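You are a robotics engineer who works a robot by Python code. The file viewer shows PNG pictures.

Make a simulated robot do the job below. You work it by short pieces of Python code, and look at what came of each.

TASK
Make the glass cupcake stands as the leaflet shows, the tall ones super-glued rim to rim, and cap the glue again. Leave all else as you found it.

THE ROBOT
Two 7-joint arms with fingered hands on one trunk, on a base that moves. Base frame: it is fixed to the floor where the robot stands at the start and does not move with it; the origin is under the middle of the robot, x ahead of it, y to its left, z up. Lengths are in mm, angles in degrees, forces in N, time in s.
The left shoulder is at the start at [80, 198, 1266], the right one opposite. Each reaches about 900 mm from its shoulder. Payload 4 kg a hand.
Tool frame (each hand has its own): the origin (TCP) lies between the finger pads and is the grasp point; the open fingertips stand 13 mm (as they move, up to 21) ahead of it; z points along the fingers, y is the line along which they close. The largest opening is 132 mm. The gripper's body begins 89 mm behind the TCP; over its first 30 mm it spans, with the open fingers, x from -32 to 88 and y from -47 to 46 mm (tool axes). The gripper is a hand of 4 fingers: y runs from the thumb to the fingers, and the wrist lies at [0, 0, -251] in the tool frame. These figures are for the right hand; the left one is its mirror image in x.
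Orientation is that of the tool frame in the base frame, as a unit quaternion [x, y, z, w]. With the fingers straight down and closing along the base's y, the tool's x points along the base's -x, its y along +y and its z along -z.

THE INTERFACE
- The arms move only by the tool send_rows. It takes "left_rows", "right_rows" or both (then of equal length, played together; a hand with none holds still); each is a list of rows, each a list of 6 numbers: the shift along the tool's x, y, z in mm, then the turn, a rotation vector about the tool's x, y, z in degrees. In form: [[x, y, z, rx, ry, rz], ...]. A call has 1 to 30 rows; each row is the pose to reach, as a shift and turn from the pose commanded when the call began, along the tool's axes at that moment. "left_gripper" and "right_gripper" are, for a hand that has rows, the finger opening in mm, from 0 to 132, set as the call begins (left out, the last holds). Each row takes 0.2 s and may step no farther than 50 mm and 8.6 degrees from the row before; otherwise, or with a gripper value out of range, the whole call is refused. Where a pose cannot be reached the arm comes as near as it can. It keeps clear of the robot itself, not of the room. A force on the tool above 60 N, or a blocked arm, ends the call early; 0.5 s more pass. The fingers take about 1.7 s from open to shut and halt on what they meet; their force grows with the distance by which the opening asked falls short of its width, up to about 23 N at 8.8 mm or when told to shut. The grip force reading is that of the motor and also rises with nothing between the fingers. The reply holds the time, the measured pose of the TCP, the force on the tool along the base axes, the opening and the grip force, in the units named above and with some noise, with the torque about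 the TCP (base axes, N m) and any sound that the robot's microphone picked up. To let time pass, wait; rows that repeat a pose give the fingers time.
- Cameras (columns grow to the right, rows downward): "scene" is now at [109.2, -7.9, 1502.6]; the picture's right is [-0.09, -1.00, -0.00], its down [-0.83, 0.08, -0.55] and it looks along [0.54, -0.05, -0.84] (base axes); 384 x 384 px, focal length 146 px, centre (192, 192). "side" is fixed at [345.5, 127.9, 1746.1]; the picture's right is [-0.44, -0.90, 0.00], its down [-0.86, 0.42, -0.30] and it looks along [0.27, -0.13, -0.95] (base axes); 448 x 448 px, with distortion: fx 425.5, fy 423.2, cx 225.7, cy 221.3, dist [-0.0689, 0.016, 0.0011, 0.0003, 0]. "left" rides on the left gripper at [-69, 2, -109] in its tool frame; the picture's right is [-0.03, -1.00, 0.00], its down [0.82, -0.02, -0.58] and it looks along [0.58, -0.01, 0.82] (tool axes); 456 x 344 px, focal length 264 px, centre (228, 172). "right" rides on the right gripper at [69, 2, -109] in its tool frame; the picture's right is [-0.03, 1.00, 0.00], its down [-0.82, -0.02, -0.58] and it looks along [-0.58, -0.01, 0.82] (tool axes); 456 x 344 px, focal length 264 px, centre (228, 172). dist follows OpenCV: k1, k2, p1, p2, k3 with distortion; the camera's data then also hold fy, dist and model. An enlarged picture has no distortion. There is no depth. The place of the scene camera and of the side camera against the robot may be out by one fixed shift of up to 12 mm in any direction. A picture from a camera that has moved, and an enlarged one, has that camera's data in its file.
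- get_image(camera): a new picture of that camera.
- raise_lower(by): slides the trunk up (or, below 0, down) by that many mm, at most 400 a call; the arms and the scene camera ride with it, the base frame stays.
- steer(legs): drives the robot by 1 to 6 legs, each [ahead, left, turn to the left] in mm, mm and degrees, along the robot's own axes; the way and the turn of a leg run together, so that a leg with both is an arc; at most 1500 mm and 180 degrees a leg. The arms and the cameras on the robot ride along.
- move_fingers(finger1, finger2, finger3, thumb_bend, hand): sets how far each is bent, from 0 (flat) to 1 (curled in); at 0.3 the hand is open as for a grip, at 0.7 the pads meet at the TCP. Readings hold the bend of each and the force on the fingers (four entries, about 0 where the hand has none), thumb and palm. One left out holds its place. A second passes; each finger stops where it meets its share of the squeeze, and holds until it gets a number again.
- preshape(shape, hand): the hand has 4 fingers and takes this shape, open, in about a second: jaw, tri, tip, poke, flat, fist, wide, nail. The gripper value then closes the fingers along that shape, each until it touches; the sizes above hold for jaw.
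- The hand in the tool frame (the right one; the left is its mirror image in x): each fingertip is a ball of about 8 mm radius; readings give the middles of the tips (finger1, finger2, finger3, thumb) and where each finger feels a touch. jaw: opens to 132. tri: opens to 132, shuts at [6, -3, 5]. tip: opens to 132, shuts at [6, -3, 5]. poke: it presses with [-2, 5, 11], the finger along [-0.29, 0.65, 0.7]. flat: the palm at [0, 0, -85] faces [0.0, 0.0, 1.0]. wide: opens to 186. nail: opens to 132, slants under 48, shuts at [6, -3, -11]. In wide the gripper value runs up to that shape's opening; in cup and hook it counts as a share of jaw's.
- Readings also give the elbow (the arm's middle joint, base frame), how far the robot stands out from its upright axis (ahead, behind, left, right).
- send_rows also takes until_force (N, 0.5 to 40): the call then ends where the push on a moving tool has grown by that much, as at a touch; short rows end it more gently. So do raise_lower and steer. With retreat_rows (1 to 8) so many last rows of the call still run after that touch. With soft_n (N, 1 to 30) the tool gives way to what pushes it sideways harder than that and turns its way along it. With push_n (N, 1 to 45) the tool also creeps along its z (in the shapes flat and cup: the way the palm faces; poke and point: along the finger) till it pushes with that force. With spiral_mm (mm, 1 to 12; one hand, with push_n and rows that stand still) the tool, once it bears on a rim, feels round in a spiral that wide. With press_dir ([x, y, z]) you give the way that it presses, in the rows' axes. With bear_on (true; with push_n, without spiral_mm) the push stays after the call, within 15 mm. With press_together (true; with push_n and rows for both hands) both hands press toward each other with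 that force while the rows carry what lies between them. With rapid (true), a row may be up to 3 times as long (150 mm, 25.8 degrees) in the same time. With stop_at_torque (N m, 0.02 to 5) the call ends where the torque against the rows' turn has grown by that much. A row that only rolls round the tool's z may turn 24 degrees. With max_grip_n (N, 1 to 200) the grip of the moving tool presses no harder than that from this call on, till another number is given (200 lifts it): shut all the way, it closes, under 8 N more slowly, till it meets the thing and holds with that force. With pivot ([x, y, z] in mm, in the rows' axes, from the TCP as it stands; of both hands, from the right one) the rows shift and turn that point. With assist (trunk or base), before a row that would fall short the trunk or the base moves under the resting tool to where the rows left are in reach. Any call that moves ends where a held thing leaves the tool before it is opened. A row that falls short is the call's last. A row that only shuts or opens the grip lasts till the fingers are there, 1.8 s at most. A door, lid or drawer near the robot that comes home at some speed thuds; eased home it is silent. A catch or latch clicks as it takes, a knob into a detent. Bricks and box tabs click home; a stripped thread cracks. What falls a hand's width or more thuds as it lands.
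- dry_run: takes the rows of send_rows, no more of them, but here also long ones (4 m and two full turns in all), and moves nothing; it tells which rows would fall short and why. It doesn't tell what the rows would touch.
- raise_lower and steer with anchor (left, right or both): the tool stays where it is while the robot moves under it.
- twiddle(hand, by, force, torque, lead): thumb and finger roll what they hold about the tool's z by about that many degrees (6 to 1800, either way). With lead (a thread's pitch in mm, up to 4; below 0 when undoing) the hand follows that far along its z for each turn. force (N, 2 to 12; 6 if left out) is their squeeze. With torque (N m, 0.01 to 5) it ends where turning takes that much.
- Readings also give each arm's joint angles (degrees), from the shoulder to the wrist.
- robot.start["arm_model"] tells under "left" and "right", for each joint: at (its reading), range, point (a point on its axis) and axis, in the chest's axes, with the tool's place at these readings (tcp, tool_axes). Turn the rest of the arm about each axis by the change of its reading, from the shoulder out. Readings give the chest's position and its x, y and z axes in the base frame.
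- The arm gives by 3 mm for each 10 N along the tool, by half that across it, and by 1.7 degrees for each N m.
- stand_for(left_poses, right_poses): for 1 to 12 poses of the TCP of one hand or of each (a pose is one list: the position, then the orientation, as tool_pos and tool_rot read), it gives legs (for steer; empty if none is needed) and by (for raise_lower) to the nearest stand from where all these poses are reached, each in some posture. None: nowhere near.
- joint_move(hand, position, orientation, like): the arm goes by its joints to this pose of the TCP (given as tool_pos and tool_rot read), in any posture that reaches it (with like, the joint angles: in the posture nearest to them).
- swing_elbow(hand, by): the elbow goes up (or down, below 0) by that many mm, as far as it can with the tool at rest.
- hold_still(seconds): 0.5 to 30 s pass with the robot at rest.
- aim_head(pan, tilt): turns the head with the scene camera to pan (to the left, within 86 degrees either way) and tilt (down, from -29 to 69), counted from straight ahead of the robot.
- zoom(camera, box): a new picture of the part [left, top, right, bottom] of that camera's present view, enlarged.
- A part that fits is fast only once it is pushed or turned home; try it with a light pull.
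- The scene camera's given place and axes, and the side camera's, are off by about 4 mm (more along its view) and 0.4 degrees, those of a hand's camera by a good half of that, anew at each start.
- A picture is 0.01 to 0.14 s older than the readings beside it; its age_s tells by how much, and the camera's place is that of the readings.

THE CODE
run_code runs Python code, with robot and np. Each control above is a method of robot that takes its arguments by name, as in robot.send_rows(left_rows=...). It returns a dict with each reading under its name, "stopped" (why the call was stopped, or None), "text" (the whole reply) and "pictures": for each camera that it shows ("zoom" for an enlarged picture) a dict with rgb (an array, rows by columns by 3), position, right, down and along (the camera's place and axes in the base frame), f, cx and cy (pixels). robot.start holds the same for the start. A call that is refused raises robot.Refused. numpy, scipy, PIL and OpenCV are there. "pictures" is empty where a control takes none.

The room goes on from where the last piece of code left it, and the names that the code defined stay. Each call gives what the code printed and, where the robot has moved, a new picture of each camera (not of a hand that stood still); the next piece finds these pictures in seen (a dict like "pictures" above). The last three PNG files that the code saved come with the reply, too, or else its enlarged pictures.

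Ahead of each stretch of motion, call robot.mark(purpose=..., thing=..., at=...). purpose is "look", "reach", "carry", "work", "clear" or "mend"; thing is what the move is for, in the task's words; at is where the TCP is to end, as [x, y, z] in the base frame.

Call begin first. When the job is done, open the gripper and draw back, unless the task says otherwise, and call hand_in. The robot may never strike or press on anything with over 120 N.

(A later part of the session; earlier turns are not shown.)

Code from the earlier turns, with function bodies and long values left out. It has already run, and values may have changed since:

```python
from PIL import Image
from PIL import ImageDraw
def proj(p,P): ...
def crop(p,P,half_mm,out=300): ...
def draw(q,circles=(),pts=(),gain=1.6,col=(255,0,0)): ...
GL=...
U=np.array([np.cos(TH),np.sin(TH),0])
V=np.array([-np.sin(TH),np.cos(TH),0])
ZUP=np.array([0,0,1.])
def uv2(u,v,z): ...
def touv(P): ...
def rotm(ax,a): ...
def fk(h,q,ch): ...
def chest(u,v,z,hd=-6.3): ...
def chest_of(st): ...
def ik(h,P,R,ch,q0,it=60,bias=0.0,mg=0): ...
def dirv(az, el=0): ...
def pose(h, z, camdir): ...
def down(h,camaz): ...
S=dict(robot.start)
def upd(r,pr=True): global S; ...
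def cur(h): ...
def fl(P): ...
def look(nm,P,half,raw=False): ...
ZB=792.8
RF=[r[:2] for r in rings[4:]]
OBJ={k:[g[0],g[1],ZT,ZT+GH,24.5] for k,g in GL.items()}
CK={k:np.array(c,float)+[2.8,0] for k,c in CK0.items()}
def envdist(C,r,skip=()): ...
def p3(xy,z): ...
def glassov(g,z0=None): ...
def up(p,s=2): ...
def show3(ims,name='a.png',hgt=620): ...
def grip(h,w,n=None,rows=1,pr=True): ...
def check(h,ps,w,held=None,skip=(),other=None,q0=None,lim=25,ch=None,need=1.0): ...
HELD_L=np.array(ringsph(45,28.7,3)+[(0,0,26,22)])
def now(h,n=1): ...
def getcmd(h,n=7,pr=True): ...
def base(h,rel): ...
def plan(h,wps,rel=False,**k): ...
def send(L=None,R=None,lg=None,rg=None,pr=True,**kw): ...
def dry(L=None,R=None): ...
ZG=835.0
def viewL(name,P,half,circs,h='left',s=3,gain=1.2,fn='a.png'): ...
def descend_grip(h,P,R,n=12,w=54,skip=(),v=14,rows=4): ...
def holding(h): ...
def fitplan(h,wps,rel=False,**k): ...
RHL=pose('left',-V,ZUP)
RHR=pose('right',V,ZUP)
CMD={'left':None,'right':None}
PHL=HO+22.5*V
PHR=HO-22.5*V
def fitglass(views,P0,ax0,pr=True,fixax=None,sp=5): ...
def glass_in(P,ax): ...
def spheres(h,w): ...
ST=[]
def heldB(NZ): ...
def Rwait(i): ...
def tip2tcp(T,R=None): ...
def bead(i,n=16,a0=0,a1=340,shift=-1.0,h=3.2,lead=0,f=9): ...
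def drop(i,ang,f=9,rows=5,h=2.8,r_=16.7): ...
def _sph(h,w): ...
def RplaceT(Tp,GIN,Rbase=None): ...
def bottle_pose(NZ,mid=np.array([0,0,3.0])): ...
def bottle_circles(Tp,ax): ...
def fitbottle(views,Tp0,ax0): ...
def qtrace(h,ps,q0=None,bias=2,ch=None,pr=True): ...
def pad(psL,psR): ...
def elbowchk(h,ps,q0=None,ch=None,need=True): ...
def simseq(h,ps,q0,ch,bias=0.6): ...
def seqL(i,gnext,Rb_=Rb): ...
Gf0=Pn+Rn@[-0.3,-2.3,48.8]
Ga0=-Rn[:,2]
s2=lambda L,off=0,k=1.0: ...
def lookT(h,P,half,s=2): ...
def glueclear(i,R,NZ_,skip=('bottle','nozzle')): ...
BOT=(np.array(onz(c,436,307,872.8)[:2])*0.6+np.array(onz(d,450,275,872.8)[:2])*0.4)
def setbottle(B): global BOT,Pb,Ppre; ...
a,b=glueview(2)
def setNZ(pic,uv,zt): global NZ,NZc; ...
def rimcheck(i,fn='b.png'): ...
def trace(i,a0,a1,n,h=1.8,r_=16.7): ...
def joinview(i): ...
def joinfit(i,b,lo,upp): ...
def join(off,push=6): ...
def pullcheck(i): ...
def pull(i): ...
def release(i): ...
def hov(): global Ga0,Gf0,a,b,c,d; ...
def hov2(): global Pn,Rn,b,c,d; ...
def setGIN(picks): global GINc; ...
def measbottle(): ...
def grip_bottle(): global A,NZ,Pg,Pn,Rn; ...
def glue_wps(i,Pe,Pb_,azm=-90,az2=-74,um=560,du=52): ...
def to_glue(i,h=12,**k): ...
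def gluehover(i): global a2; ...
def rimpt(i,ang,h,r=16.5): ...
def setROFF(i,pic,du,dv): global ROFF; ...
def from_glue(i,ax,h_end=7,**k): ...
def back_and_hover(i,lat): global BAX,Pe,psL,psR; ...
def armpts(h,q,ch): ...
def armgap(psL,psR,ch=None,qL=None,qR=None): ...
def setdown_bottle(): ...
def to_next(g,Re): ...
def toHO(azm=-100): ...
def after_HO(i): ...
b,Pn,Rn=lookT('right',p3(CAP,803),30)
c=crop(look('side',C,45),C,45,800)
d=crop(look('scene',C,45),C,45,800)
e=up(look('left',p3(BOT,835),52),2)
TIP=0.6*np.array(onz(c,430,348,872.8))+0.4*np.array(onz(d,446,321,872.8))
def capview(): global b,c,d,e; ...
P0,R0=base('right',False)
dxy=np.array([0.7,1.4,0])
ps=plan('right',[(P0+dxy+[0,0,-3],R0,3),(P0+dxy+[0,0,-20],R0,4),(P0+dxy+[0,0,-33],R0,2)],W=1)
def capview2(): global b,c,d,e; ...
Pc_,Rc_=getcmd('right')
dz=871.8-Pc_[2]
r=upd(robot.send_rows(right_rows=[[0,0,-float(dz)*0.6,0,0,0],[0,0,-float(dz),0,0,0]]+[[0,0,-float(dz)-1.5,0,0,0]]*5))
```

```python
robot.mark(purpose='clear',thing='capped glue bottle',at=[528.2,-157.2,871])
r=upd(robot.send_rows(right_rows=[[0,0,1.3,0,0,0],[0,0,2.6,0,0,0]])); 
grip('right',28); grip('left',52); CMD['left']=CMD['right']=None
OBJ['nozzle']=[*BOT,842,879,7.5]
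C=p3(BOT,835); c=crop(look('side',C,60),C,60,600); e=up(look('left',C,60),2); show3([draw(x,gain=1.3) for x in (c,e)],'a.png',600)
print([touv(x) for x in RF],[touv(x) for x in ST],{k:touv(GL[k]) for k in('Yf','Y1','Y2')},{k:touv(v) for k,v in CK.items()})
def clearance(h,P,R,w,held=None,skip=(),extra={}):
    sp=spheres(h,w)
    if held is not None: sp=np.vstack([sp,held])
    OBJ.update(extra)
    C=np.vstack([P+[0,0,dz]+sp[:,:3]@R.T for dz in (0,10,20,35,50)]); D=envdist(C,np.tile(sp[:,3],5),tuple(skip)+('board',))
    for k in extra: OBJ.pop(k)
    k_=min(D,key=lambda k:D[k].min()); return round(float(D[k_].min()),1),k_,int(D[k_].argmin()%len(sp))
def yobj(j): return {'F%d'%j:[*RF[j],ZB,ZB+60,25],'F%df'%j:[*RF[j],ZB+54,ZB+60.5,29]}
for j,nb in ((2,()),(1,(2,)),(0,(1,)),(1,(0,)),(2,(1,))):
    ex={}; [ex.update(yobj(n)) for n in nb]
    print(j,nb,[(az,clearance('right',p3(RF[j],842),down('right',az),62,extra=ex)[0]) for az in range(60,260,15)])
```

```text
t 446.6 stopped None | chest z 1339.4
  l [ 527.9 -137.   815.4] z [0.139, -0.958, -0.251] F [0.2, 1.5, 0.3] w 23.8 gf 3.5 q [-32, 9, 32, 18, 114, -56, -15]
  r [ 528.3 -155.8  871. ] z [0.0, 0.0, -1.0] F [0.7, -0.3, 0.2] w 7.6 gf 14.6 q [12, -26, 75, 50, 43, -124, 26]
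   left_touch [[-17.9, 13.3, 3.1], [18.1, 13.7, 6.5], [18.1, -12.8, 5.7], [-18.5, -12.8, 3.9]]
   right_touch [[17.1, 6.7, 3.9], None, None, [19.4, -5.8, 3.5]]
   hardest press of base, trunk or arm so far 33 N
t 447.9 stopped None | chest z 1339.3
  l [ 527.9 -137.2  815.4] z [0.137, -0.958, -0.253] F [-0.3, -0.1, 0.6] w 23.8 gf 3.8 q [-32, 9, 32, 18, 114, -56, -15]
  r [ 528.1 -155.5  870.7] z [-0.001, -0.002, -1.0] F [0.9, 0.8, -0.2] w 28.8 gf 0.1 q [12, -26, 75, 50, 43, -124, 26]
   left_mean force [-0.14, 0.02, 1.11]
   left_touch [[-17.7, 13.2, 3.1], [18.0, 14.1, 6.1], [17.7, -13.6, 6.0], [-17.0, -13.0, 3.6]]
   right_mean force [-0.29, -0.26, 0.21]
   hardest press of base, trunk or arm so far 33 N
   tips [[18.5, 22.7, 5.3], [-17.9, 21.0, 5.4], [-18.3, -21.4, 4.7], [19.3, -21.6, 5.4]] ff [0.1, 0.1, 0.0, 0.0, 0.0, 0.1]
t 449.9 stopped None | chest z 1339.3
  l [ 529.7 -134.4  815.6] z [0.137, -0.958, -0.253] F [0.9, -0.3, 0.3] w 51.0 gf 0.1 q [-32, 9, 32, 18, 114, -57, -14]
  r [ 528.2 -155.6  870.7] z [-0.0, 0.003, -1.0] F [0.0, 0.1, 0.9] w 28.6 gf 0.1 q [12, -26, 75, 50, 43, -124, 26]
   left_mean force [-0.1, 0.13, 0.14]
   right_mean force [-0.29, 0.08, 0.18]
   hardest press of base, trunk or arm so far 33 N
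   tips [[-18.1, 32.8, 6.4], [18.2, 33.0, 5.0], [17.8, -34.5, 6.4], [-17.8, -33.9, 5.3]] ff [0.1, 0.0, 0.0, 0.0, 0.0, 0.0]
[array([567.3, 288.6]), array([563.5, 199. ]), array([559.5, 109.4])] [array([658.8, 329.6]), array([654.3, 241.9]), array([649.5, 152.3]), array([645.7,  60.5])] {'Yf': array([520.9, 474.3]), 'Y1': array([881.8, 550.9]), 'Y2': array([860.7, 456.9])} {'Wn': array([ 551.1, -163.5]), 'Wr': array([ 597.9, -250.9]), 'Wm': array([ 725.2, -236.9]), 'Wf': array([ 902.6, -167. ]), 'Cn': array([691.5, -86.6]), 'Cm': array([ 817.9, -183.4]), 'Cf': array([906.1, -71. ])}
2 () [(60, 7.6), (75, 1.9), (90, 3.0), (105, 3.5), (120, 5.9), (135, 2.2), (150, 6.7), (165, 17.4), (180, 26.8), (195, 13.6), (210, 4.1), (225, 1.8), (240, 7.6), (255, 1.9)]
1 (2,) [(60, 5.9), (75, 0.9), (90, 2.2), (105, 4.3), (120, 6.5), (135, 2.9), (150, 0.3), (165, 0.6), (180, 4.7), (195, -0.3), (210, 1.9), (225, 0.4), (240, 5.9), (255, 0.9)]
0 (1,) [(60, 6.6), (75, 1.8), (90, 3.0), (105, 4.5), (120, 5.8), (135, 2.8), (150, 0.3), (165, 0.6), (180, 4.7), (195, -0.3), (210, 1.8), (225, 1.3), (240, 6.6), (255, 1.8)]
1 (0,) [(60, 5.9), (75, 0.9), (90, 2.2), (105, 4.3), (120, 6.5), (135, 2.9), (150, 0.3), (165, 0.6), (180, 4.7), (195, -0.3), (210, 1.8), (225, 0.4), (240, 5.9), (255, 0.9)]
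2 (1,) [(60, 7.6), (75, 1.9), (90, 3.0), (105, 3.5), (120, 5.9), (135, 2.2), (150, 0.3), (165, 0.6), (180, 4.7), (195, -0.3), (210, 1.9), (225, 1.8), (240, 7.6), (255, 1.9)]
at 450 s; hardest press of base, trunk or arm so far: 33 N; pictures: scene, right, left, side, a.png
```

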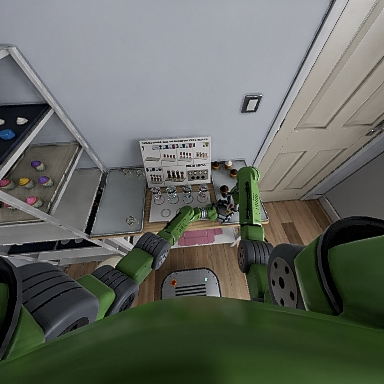

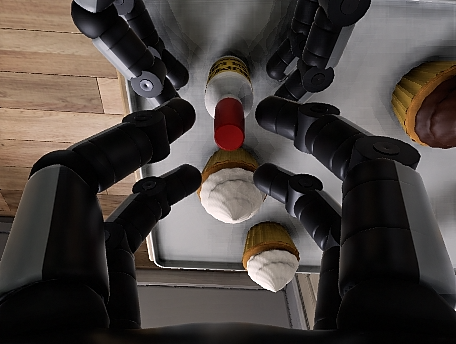

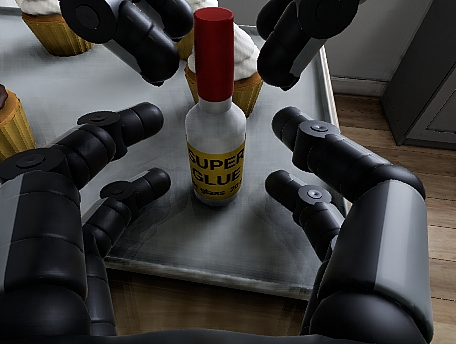

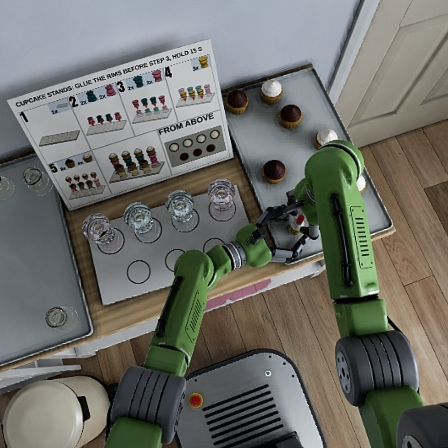

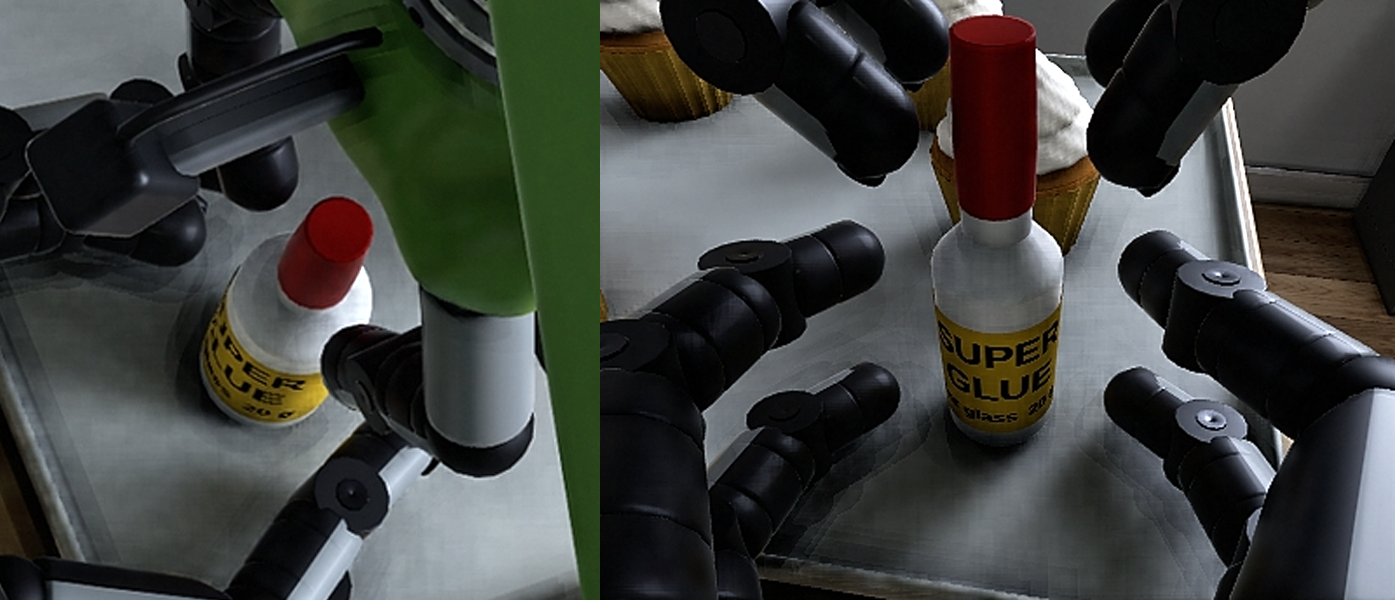

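```python
Rf=down('right',180)
def marg(h,q,ch):
    J=ch[1].T@(fk(h,q,ch)[2][2]-ch[0]); sy=1 if h=='left' else -1; return (sy*J[1]-200)+0.6*(J[0]+10)
def tryp(h,P,R,chx,seed,bias=0.8):
    q,e,a_=ik(h,P,R,chx,seed,120,bias=bias,mg=1); return '%s e%.0f m%.0f'%(np.round(q).astype(int).tolist(),e+3*a_,marg(h,q,chx))
sL=[20,20,45,30,35,-110,5]; sR=[-20,0,60,40,40,-125,-25]
for (u,v,z) in ((205,181,1260),(205,181,1290),(190,181,1240)):
    chx=chest(u,v,z,-6.0); print((u,v,z))
    for k_ in('Y1','Y2'):
        for camaz in(-90,90):
          for tl in (0,7):
            R_=rotm(V,np.radians(-tl))@down('left',camaz); print('   ',k_,camaz,tl,tryp('left',p3(GL[k_],835),R_,chx,sL if camaz<0 else sL[:6]+[170]),clearance('left',p3(GL[k_],835),R_,52,skip=(k_,'table')))
for z in (1330,1380,1420):
    chx=chest(205,181,z,-6.0); print(z)
    for uH in(690,730):
        print('   HO',uH,tryp('left',PHL+(uH-600)*U,RHL,chx,[10,-2,70,3,130,-123,24]),tryp('right',PHR+(uH-600)*U,RHR,chx,[10,-8,65,22,129,-121,31]))
    for j in(0,1,2): print('   RF',j,tryp('right',p3(RF[j],842),Rf,chx,sR),tryp('right',p3(RF[j],930),Rf,chx,sR))
chx=chest_of(S)
for j in(0,1,2): print('now RF',j,tryp('right',p3(RF[j],842),Rf,chx,sR),tryp('right',p3(RF[j],930),Rf,chx,sR))
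```

```text
(205, 181, 1260)
    Y1 -90 0 [16, 74, -12, 19, 30, -97, 14] e0 m188 (26.6, 'wall', 7)
    Y1 -90 7 [16, 45, 27, 18, 33, -100, 14] e0 m153 (32.5, 'wall', 7)
    Y1 90 0 [19, 92, -25, 3, 31, -81, 171] e49 m202 (26.6, 'wall', 2)
    Y1 90 7 [19, 90, -25, 3, 29, -73, 171] e37 m202 (32.5, 'wall', 2)
    Y2 -90 0 [7, 39, 35, 16, 36, -110, 28] e0 m128 (-11.4, 'leaflet', 26)
    Y2 -90 7 [8, 27, 44, 25, 35, -108, 27] e0 m106 (0.5, 'leaflet', 26)
    Y2 90 0 [15, 29, 52, 3, 39, -90, 171] e104 m120 (12.2, 'leaflet', 22)
    Y2 90 7 [15, 15, 68, 3, 38, -84, 171] e86 m88 (16.1, 'leaflet', 21)
(205, 181, 1290)
    Y1 -90 0 [16, 78, -16, 11, 25, -87, 9] e12 m191 (26.6, 'wall', 7)
    Y1 -90 7 [16, 48, 20, 17, 30, -94, 11] e0 m157 (32.5, 'wall', 7)
    Y1 90 0 [19, 91, -25, 3, 31, -80, 171] e72 m202 (26.6, 'wall', 2)
    Y1 90 7 [19, 87, -25, 3, 27, -69, 171] e28 m201 (32.5, 'wall', 2)
    Y2 -90 0 [7, 41, 29, 16, 33, -105, 25] e0 m131 (-11.4, 'leaflet', 26)
    Y2 -90 7 [8, 28, 40, 25, 33, -103, 24] e0 m108 (0.5, 'leaflet', 26)
    Y2 90 0 [13, 86, -25, 3, 33, -75, 171] e72 m187 (12.2, 'leaflet', 22)
    Y2 90 7 [14, 19, 60, 3, 37, -81, 171] e79 m97 (16.1, 'leaflet', 21)
(190, 181, 1240)
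    Y1 -90 0 [15, 66, -6, 30, 35, -109, 19] e15 m181 (26.6, 'wall', 7)
    Y1 -90 7 [16, 52, 22, 16, 32, -99, 14] e0 m164 (32.5, 'wall', 7)
    Y1 90 0 [19, 94, -25, 3, 32, -82, 171] e57 m201 (26.6, 'wall', 2)
    Y1 90 7 [19, 92, -25, 3, 30, -74, 171] e37 m201 (32.5, 'wall', 2)
    Y2 -90 0 [7, 46, 30, 14, 36, -110, 28] e0 m138 (-11.4, 'leaflet', 26)
    Y2 -90 7 [8, 32, 42, 22, 36, -109, 27] e0 m116 (0.5, 'leaflet', 26)
    Y2 90 0 [13, 91, -25, 3, 35, -81, 171] e83 m187 (12.2, 'leaflet', 22)
    Y2 90 7 [15, 21, 64, 3, 39, -86, 171] e91 m100 (16.1, 'leaflet', 21)
1330
   HO 690 [10, -14, 81, 7, 131, -125, 28] e0 m21 [11, -15, 70, 25, 132, -125, 35] e0 m17
   HO 730 [9, 0, 69, 5, 130, -123, 27] e0 m51 [10, -2, 62, 20, 131, -124, 33] e0 m46
   RF 0 [-47, -16, 67, 45, 41, -120, -2] e0 m65 [-47, -19, 82, 43, 51, -135, 8] e0 m67
   RF 1 [-37, -33, 73, 58, 42, -122, -10] e0 m62 [-37, -38, 90, 56, 53, -138, 0] e0 m63
   RF 2 [-24, -45, 74, 70, 42, -123, -23] e0 m34 [-24, -52, 91, 70, 53, -139, -12] e0 m32
1380
   HO 690 [10, -7, 69, 6, 129, -124, 21] e0 m35 [11, -9, 61, 22, 131, -125, 27] e0 m31
   HO 730 [9, 7, 56, 5, 129, -123, 20] e0 m65 [10, 5, 51, 16, 130, -123, 25] e0 m61
   RF 0 [-47, -12, 58, 45, 36, -110, -7] e0 m62 [-47, -18, 74, 45, 45, -127, 2] e0 m66
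   RF 1 [-37, -29, 64, 57, 37, -113, -15] e0 m61 [-37, -35, 80, 58, 46, -129, -6] e0 m63
   RF 2 [-24, -40, 66, 67, 37, -113, -28] e0 m35 [-24, -48, 81, 70, 47, -130, -19] e0 m33
1420
   HO 690 [10, 0, 58, 5, 128, -123, 15] e0 m50 [11, -2, 51, 18, 129, -124, 20] e0 m45
   HO 730 [9, 14, 43, 4, 127, -122, 13] e0 m83 [10, 12, 40, 13, 128, -123, 17] e0 m78
   RF 0 [-47, -9, 51, 43, 32, -103, -11] e0 m58 [-47, -16, 67, 45, 41, -119, -2] e0 m65
   RF 1 [-37, -25, 57, 55, 33, -105, -19] e0 m59 [-37, -33, 73, 58, 42, -122, -11] e0 m62
   RF 2 [-24, -36, 59, 65, 33, -106, -32] e0 m36 [-24, -45, 74, 69, 42, -122, -23] e0 m34
now RF 0 [-37, 13, 47, 31, 36, -111, -17] e0 m46 [-37, 11, 61, 30, 45, -127, -8] e0 m47
now RF 1 [-28, -3, 57, 41, 39, -117, -22] e0 m50 [-28, -5, 71, 40, 49, -133, -13] e0 m49
now RF 2 [-17, -14, 62, 49, 41, -120, -31] e0 m39 [-17, -17, 77, 47, 51, -137, -21] e0 m37
at 450 s; hardest press of base, trunk or arm so far: 33 N; pictures: none, as the robot has not moved
```

```python
chx=chest(205,181,1300,-6.0)
def Rtilt(h,camaz,tu,tv): # wrist leans toward the robot by tu, to the left by tv (degrees)
    return rotm(V,np.radians(-tu))@rotm(U,np.radians(-tv))@down(h,camaz)
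print(touv(Rtilt('left',-90,7,7)[:,2]*10))
def clear2(h,P,R,w,skip,offs):
    sp=spheres(h,w); C=np.vstack([P+o+sp[:,:3]@R.T for o in offs]); D=envdist(C,np.tile(sp[:,3],len(offs)),tuple(skip)); k_=min(D,key=lambda k:D[k].min()); return round(float(D[k_].min()),1),k_,int(D[k_].argmin()%len(sp))
for camaz in(-90,-105,-120,-135):
    for tu,tv in((0,0),(0,7),(5,5),(7,7),(0,10)):
        R_=Rtilt('left',camaz,tu,tv); print(camaz,tu,tv,clear2('left',p3(GL['Y2'],835),R_,52,('Y2','table'),[-R_[:,2]*s for s in(0,15,33)]),tryp('left',p3(GL['Y2'],835),R_,chx,sL))
c=look('scene',p3(GL['Y2'],850),130); c2=look('side',p3(GL['Y2'],850),130)
show3([draw(up(x,2),glassov(GL['Y2'])+glassov(GL['Y1']),gain=1.3) for x in (c,c2)],'a.png',850)
```

```text
[ 1.2 -1.2 -9.9]
-90 0 0 (-11.4, 'leaflet', 26) [7, 42, 27, 16, 32, -103, 24] e0 m133
-90 0 7 (-7.3, 'leaflet', 26) [10, 45, 23, 14, 39, -102, 20] e0 m143
-90 5 5 (0.7, 'leaflet', 26) [10, 33, 34, 21, 37, -102, 21] e0 m121
-90 7 7 (5.5, 'leaflet', 26) [11, 30, 36, 23, 40, -101, 19] e0 m117
-90 0 10 (-5.8, 'leaflet', 26) [12, 47, 21, 14, 41, -102, 19] e0 m148
-105 0 0 (5.4, 'leaflet', 26) [7, 42, 26, 18, 32, -103, 10] e0 m132
-105 0 7 (9.4, 'leaflet', 26) [10, 45, 23, 16, 39, -103, 6] e0 m143
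-105 5 5 (16.5, 'leaflet', 26) [10, 33, 33, 23, 38, -103, 6] e0 m121
-105 7 7 (20.8, 'leaflet', 26) [11, 31, 35, 24, 40, -102, 5] e0 m117
-105 0 10 (10.8, 'leaflet', 26) [12, 47, 20, 15, 42, -103, 4] e0 m148
-120 0 0 (4.8, 'leaflet', 9) [7, 42, 25, 19, 33, -104, -5] e0 m132
-120 0 7 (19.7, 'leaflet', 9) [10, 45, 22, 17, 39, -104, -9] e0 m143
-120 5 5 (14.0, 'leaflet', 8) [10, 33, 32, 24, 38, -103, -8] e0 m122
-120 7 7 (15.4, 'leaflet', 8) [11, 31, 34, 26, 40, -103, -10] e0 m118
-120 0 10 (25.1, 'leaflet', 9) [12, 47, 20, 17, 42, -103, -10] e0 m148
-135 0 0 (1.3, 'leaflet', 9) [7, 42, 24, 21, 33, -105, -20] e0 m133
-135 0 7 (11.9, 'leaflet', 8) [10, 45, 21, 19, 40, -104, -23] e0 m143
-135 5 5 (5.2, 'leaflet', 8) [10, 34, 31, 26, 38, -104, -23] e0 m122
-135 7 7 (8.0, 'leaflet', 8) [11, 31, 33, 28, 41, -103, -25] e0 m118
-135 0 10 (16.4, 'leaflet', 8) [12, 47, 19, 18, 42, -104, -25] e0 m148
at 450 s; hardest press of base, trunk or arm so far: 33 N; pictures: a.png
```

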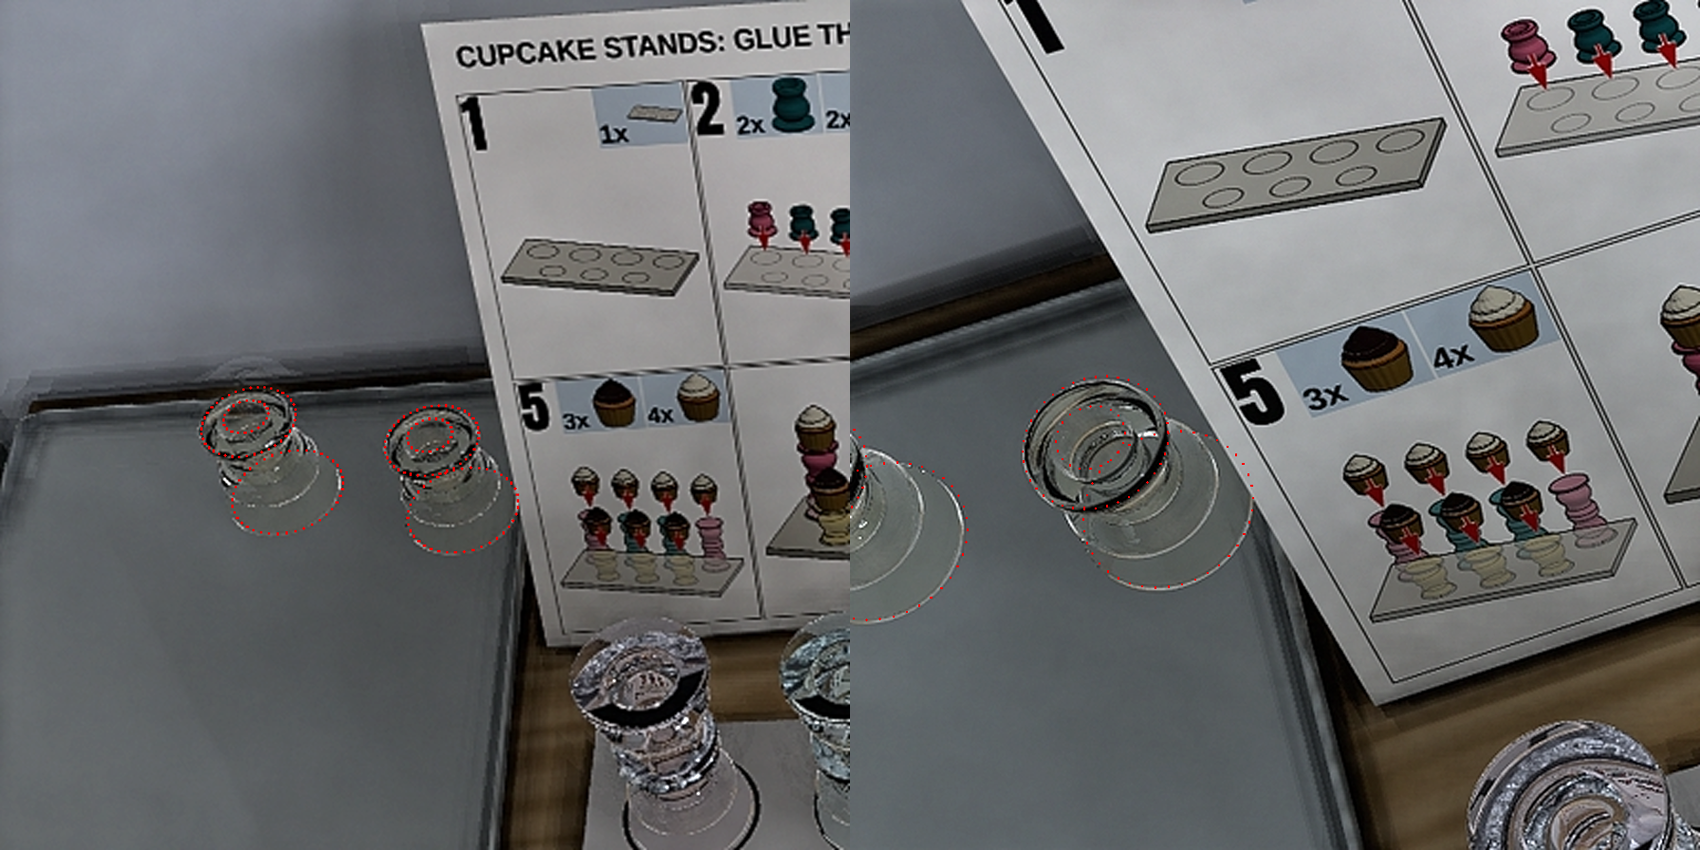

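```python
g=GL['Yf']+[1,2]
Ry=Rtilt('left',-90,-8,3); print(touv(Ry[:,2]*10))
PL0,RL0=base('left',False); PR0,RR0=base('right',False); zl=RL0[:,2]; Pq=p3(g,ZG)-33*Ry[:,2]
psL=fitplan('left',[(PL0-30*zl+[0,0,7],RL0,13),(PL0-70*zl+[0,0,24],pose('left',dirv(-82,-16),ZUP),24),(uv2(515,120,880),pose('left',dirv(-96,-28),ZUP),40),(uv2(548,320,912),pose('left',dirv(-106,-46),ZUP),44),(uv2(545,430,915),pose('left',dirv(-122,-68),ZUP),44),(Pq+[0,0,25],Ry,40),(Pq,Ry,14)])
psR=fitplan('right',[(PR0+[0,0,36],RR0,12),(PR0+[0,0,80]+30*U,RR0,20),(PHR-45*V,RHR,24)])
psL,psR=pad(psL,psR)
check('left',psL,52,other=('right',29,psR),need=None); check('right',psR[:4],29,other=('left',52,psL),need=None); check('right',psR,66,other=('left',52,psL),need=None)
Q,m=elbowchk('left',psL,need=False); print(np.round(m)); Q,m=elbowchk('right',psR,need=False); print(np.round(m)); armgap(psL,psR); t=dry(L=psL,R=psR)
```

```text
[-1.4 -0.5 -9.9]
   left cmd [ 529.3 -135.4  815.2] meas-cmd [0.4 1.  0.4] rot [0.11, 0.0, 0.02]
   right cmd [ 527.  -157.5  871.1] meas-cmd [ 1.2  1.9 -0.4] rot [0.16, -0.01, -0.01]
 check left 25 rows; ik (0.0, 0.0, 24) q [  15.6  -16.5   69.7   45.2   52.1 -136.3   35.9] {'table': (6.6, 0, 10), 'board': (14.7, 0, 18), 'lips': (6.3, 1, 16), 'Yf': (15.1, 24, 5), 'bottle': (9.7, 0, 5), 'nozzle': (18.0, 1, 5), 'T1f': (24.3, 10, 17), 'T0': (20.1, 12, 17), 'T0f': (15.9, 12, 17), 'otherhand': (20.4, 0, 0)}
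 check right 4 rows; ik (0.0, 0.0, 3) q [  12.3  -25.4   79.3   50.3   47.9 -131.4   30.8] {'bottle': (19.5, 0, 15), 'nozzle': (3.2, 0, 15), 'otherhand': (20.4, 0, 10)}
 check right 25 rows; ik (0.0, 0.0, 24) q [  15.6    0.3   53.2   28.   136.8 -133.2   40.4] {'nozzle': (21.7, 0, 15), 'otherhand': (15.8, 0, 10)}
    left minJ2 -22 at 8; trunk margin 4 at 21 [26.0, 183.0, -159.0] |J6|min 57 end [16, -18, 77, 38, 49, -131, 32]
[51. 51. 51. 50. 48. 42. 34. 26. 20. 16. 15. 18. 25. 31. 33. 33. 30. 24. 17. 11.  7.  4.  4.  6.  6.]
    right minJ2 -26 at 2; trunk margin -9 at 2 [6.0, 181.0, -151.0] |J6|min 125 end [16, 1, 68, 2, 134, -132, 30]
[-7. -8. -9. -9. -5.  2.  7. 10. 13. 17. 22. 26. 31. 35. 39. 44. 49. 52. 54. 54. 54. 54. 54. 54. 54.]
    arm gap 112 at row 0 (np.int64(29), np.int64(29))
 dry: every row is in reach
at 450 s; hardest press of base, trunk or arm so far: 33 N; pictures: scene, side
```

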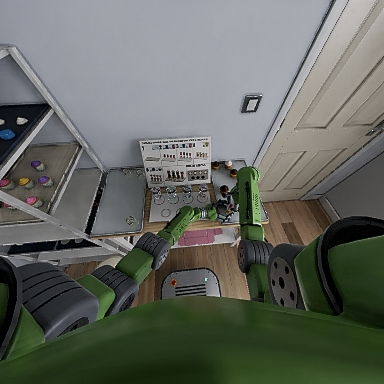

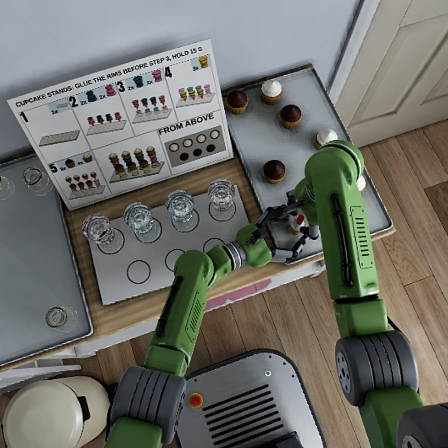

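```python
robot.mark(purpose='reach',thing='near yellow glass',at=fl(psL[-1][0]))
r=send(L=psL,R=psR,lg=52,rg=66)
A=viewL('',p3(g,825),50,glassov(g),s=2)
Pn,Rn=now('right'); C=Pn+Rn@[0,0,-35]
sp=spheres('right',66); c=crop(look('side',C,90),C,90,900); im=Image.fromarray(draw(c,gain=1.4)); dr=ImageDraw.Draw(im)
for s_ in sp[:22]:
    P_=Pn+Rn@s_[:3]; u_,v_=proj(c,P_)[0]; rr=s_[3]*c['f']/np.dot(P_-c['position'],c['along']); dr.ellipse([u_-rr,v_-rr,u_+rr,v_+rr],outline=(255,0,0))
im.save('b.png')
```

```text
t 456.0 stopped None | chest z 1335.4
  l [574.6 416.3 866.7] z [-0.141, -0.053, -0.989] F [0.5, 0.4, 0.1] w 51.2 gf 0.0 q [16, -20, 79, 37, 49, -131, 33]
  r [ 608.6   46.4 1019.9] z [-0.001, 1.0, -0.003] F [0.2, 0.4, -0.1] w 65.6 gf 0.1 q [16, 0, 68, 7, 135, -133, 33]
   hardest press of base, trunk or arm so far 33 N
at 456 s; hardest press of base, trunk or arm so far: 33 N; pictures: scene, right, left, side, a.png, b.png
```

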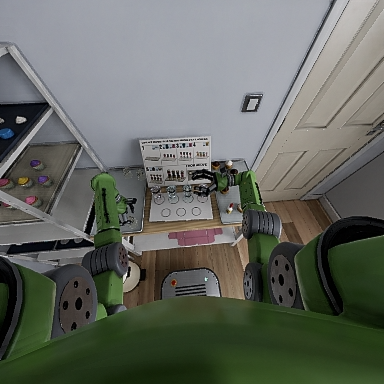

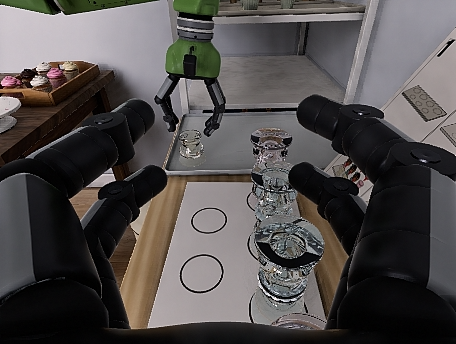

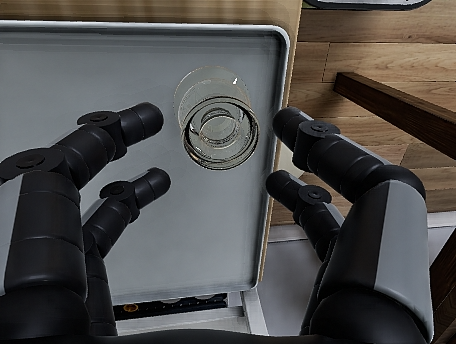

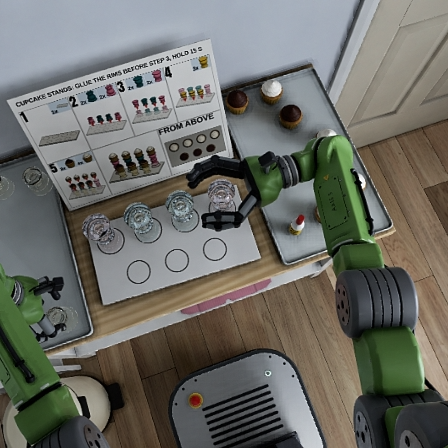

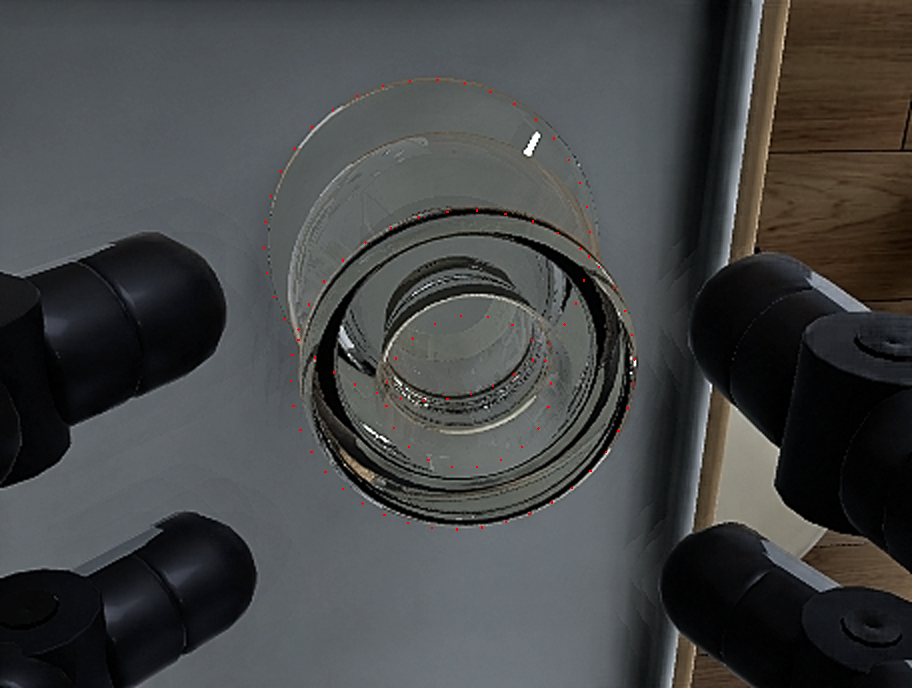

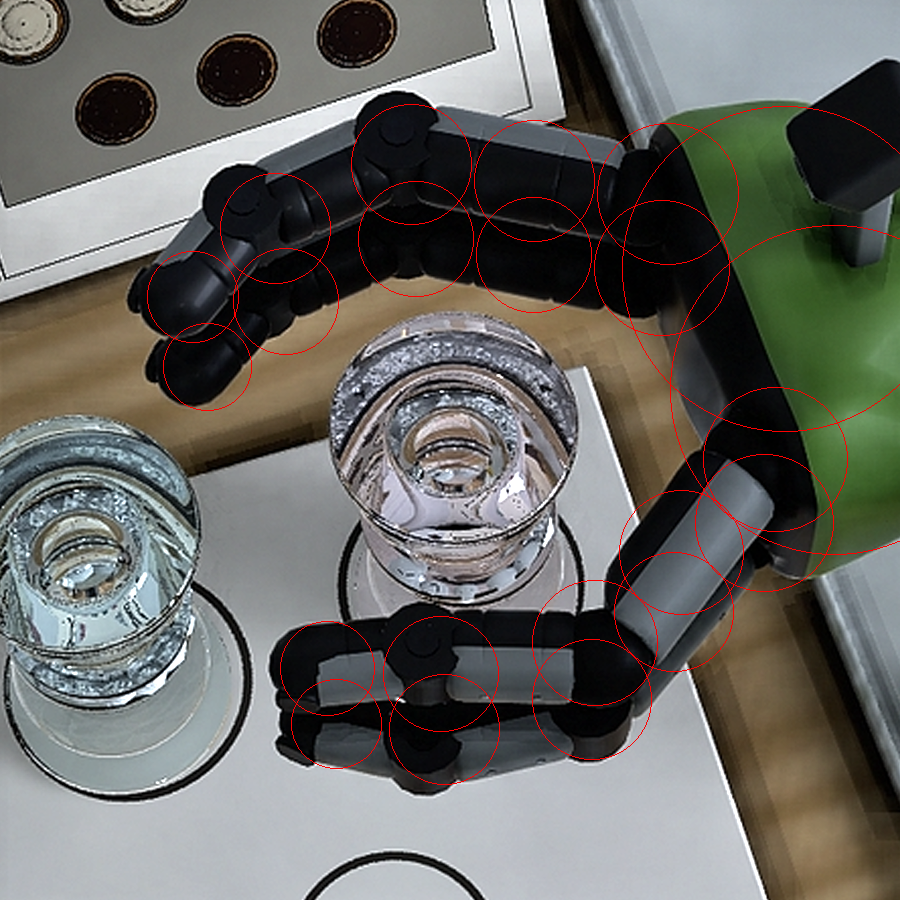

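```python
g2=g+0.4*U[:2]+0.2*V[:2]
robot.mark(purpose='reach',thing='near yellow glass',at=fl(p3(g2,ZG)))
descend_grip('left',p3(g2,ZG),Ry,w=52,skip=('Yf',)); assert holding('left')
del OBJ['Yf']
P0,R0=base('left',False)
ps=fitplan('left',[(P0+[0,0,60]+14*U,R0,20),(uv2(575,420,965),pose('left',dirv(-106,-58),ZUP),36),(uv2(592,300,1010),pose('left',dirv(-95,-25),ZUP),40),(PHL,RHL,30)])
check('left',ps,24,HELD_L,other=('right',66,[cur('right')]),need=4); elbowchk('left',ps); t=dry(L=ps); assert 'every row' in t
robot.mark(purpose='carry',thing='yellow glass, to be turned over by a hand-over',at=fl(PHL))
r=send(L=ps); assert holding('left')
hov()
```

```text
check left 5 rows; ik (0.0, 0.0, 4) q [  15.3  -18.4   71.7   39.6   45.6 -126.6   29.6] {}
t 459.6 stopped None | chest z 1335.4
  l [572.4 414.2 835.5] z [-0.138, -0.056, -0.989] F [0.8, -1.0, 1.2] w 25.0 gf 0.0 q [16, -19, 74, 38, 45, -126, 29]
  r [ 609.3   46.1 1019. ] z [0.0, 1.0, -0.002] F [0.3, 0.5, 0.2] w 65.6 gf 0.0 q [16, 0, 68, 7, 134, -133, 33]
   left_mean force [-0.06, -0.14, 0.41]
   left_touch [[-14.2, 14.6, 14.8], None, [13.4, -18.8, 3.5], [-15.5, -20.2, 1.6]]
   right_mean force [0.15, -0.02, -0.14]
   hardest press of base, trunk or arm so far 33 N
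   tips [[-18.1, 15.0, 6.8], [17.4, 19.8, 5.8], [17.4, -19.4, 7.0], [-18.0, -26.0, 5.1]] ff [4.7, 0.0, 3.2, 0.0, 0.3, 0.0]
 check left 17 rows; ik (0.0, 0.0, 16) q [   9.5   -4.    62.1   21.8  131.3 -123.7   32.7] {'table': (6.2, 0, 29), 'lips': (18.6, 0, 33)}
    left minJ2 -19 at 0; trunk margin 5 at 0 [26.0, 184.0, -159.0] |J6|min 123 end [10, -2, 73, 3, 130, -123, 25]
 dry: every row is in reach
t 463.3 stopped None | chest z 1330.9
  l [ 618.5  136.  1020.7] z [-0.003, -1.0, -0.005] F [0.2, 0.3, -1.5] w 22.4 gf 13.0 q [10, -4, 72, 7, 130, -124, 28]
  r [ 609.4   46.  1019. ] z [-0.003, 1.0, -0.001] F [0.1, -0.7, 0.2] w 65.6 gf 0.1 q [16, 0, 70, 5, 134, -133, 33]
   left_touch [[-14.4, 10.0, 12.6], [15.1, 13.4, 7.6], [14.2, -19.0, 12.2], [-14.7, -18.5, -0.5]]
   hardest press of base, trunk or arm so far 33 N
[ 620.2  135.8 1020.4] [ 613.    88.  1018.3] [0.1 1.  0. ]
at 463 s; hardest press of base, trunk or arm so far: 33 N; pictures: scene, right, left, side, a.png, b.png
```

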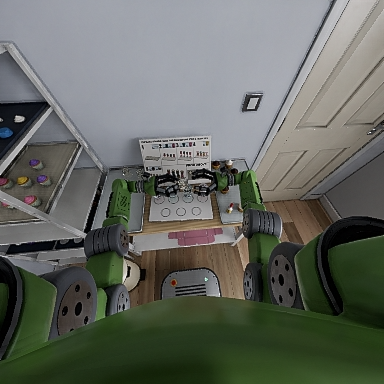

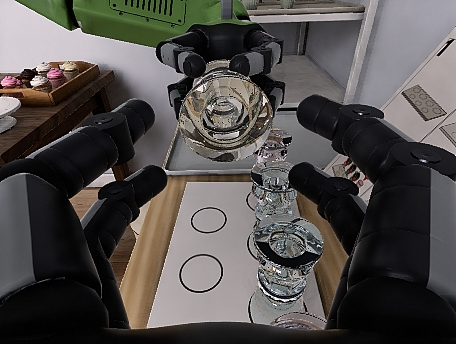

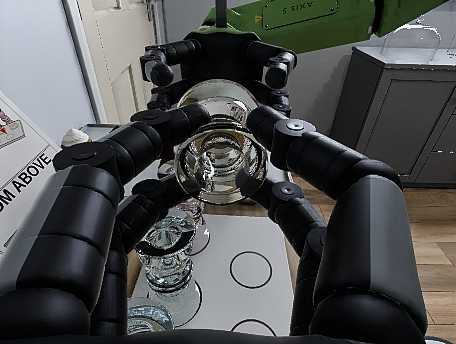

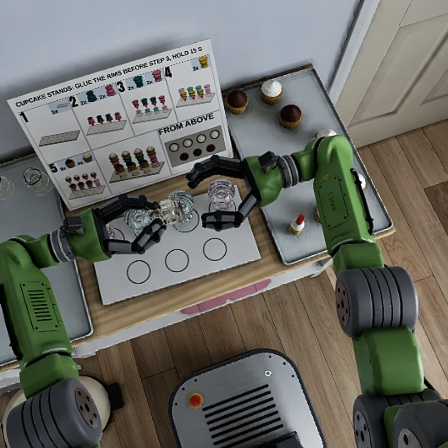

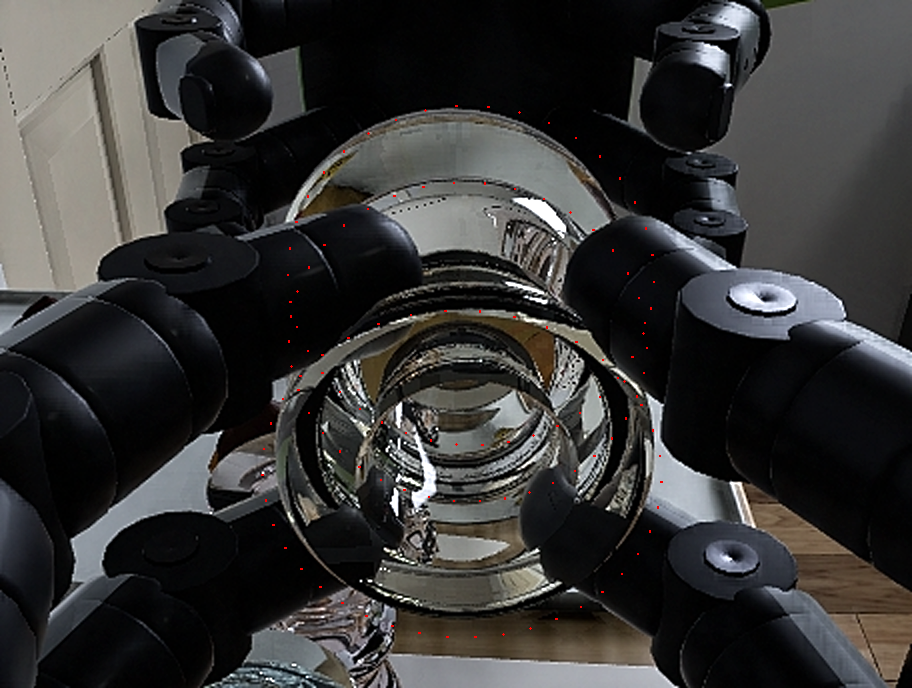

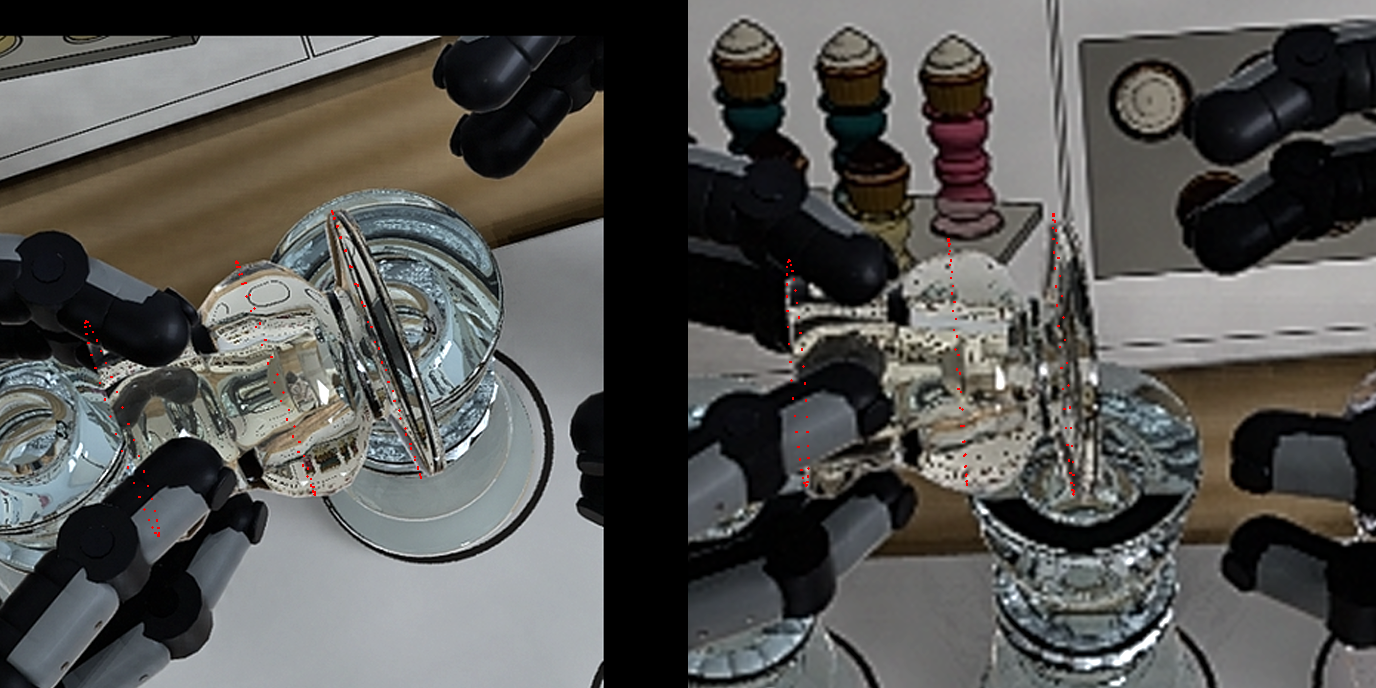

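```python
va=(a,{'foot':[(455,108),(360,136),(288,220),(560,142),(612,215)],'rim':[(275,450),(310,550),(465,614),(615,550),(655,450)]})
vc=(c,{'foot':[(338,210),(436,474),(401,330),(364,365)],'belly':[(250,261),(310,497)]})
vd=(d,{'foot':s2([(1062,222),(1088,497),(1097,370)],688),'belly':s2([(955,252),(975,492)],688),'rim':s2([(822,497)],688)})
Gf,Ga=fitglass([va,vc,vd],Gf0+[1,-2,0],Ga0+[-0.03,0,0.04],fixax=0.06); Pn,Rn=now('left'); print(Rn.T@(Gf-Pn),np.round(Rn.T@Ga,3).tolist())
gm=glass_in(Gf,Ga); Image.fromarray(draw(a,gm,gain=1.3)).save('a.png'); show3([draw(x,gm,gain=1.3) for x in (c,d)],'b.png',688)
```

```text
foot [ 613.8   86.1 1015.5] axis [0.082, 0.994, 0.078] res [ 1.   1.2  1.2 -0.1 -2.2  0.4 -0.3 -1.7 -1.3 -0.4  0.   0.  -0.7  1.8 -0.5  0.3 -0.6 -0.  -0.1 -2.1  1.2  3.6]
[ 4.8 -0.7 50.1] [-0.075, -0.032, -0.997]
at 463 s; hardest press of base, trunk or arm so far: 33 N; pictures: a.png, b.png
```

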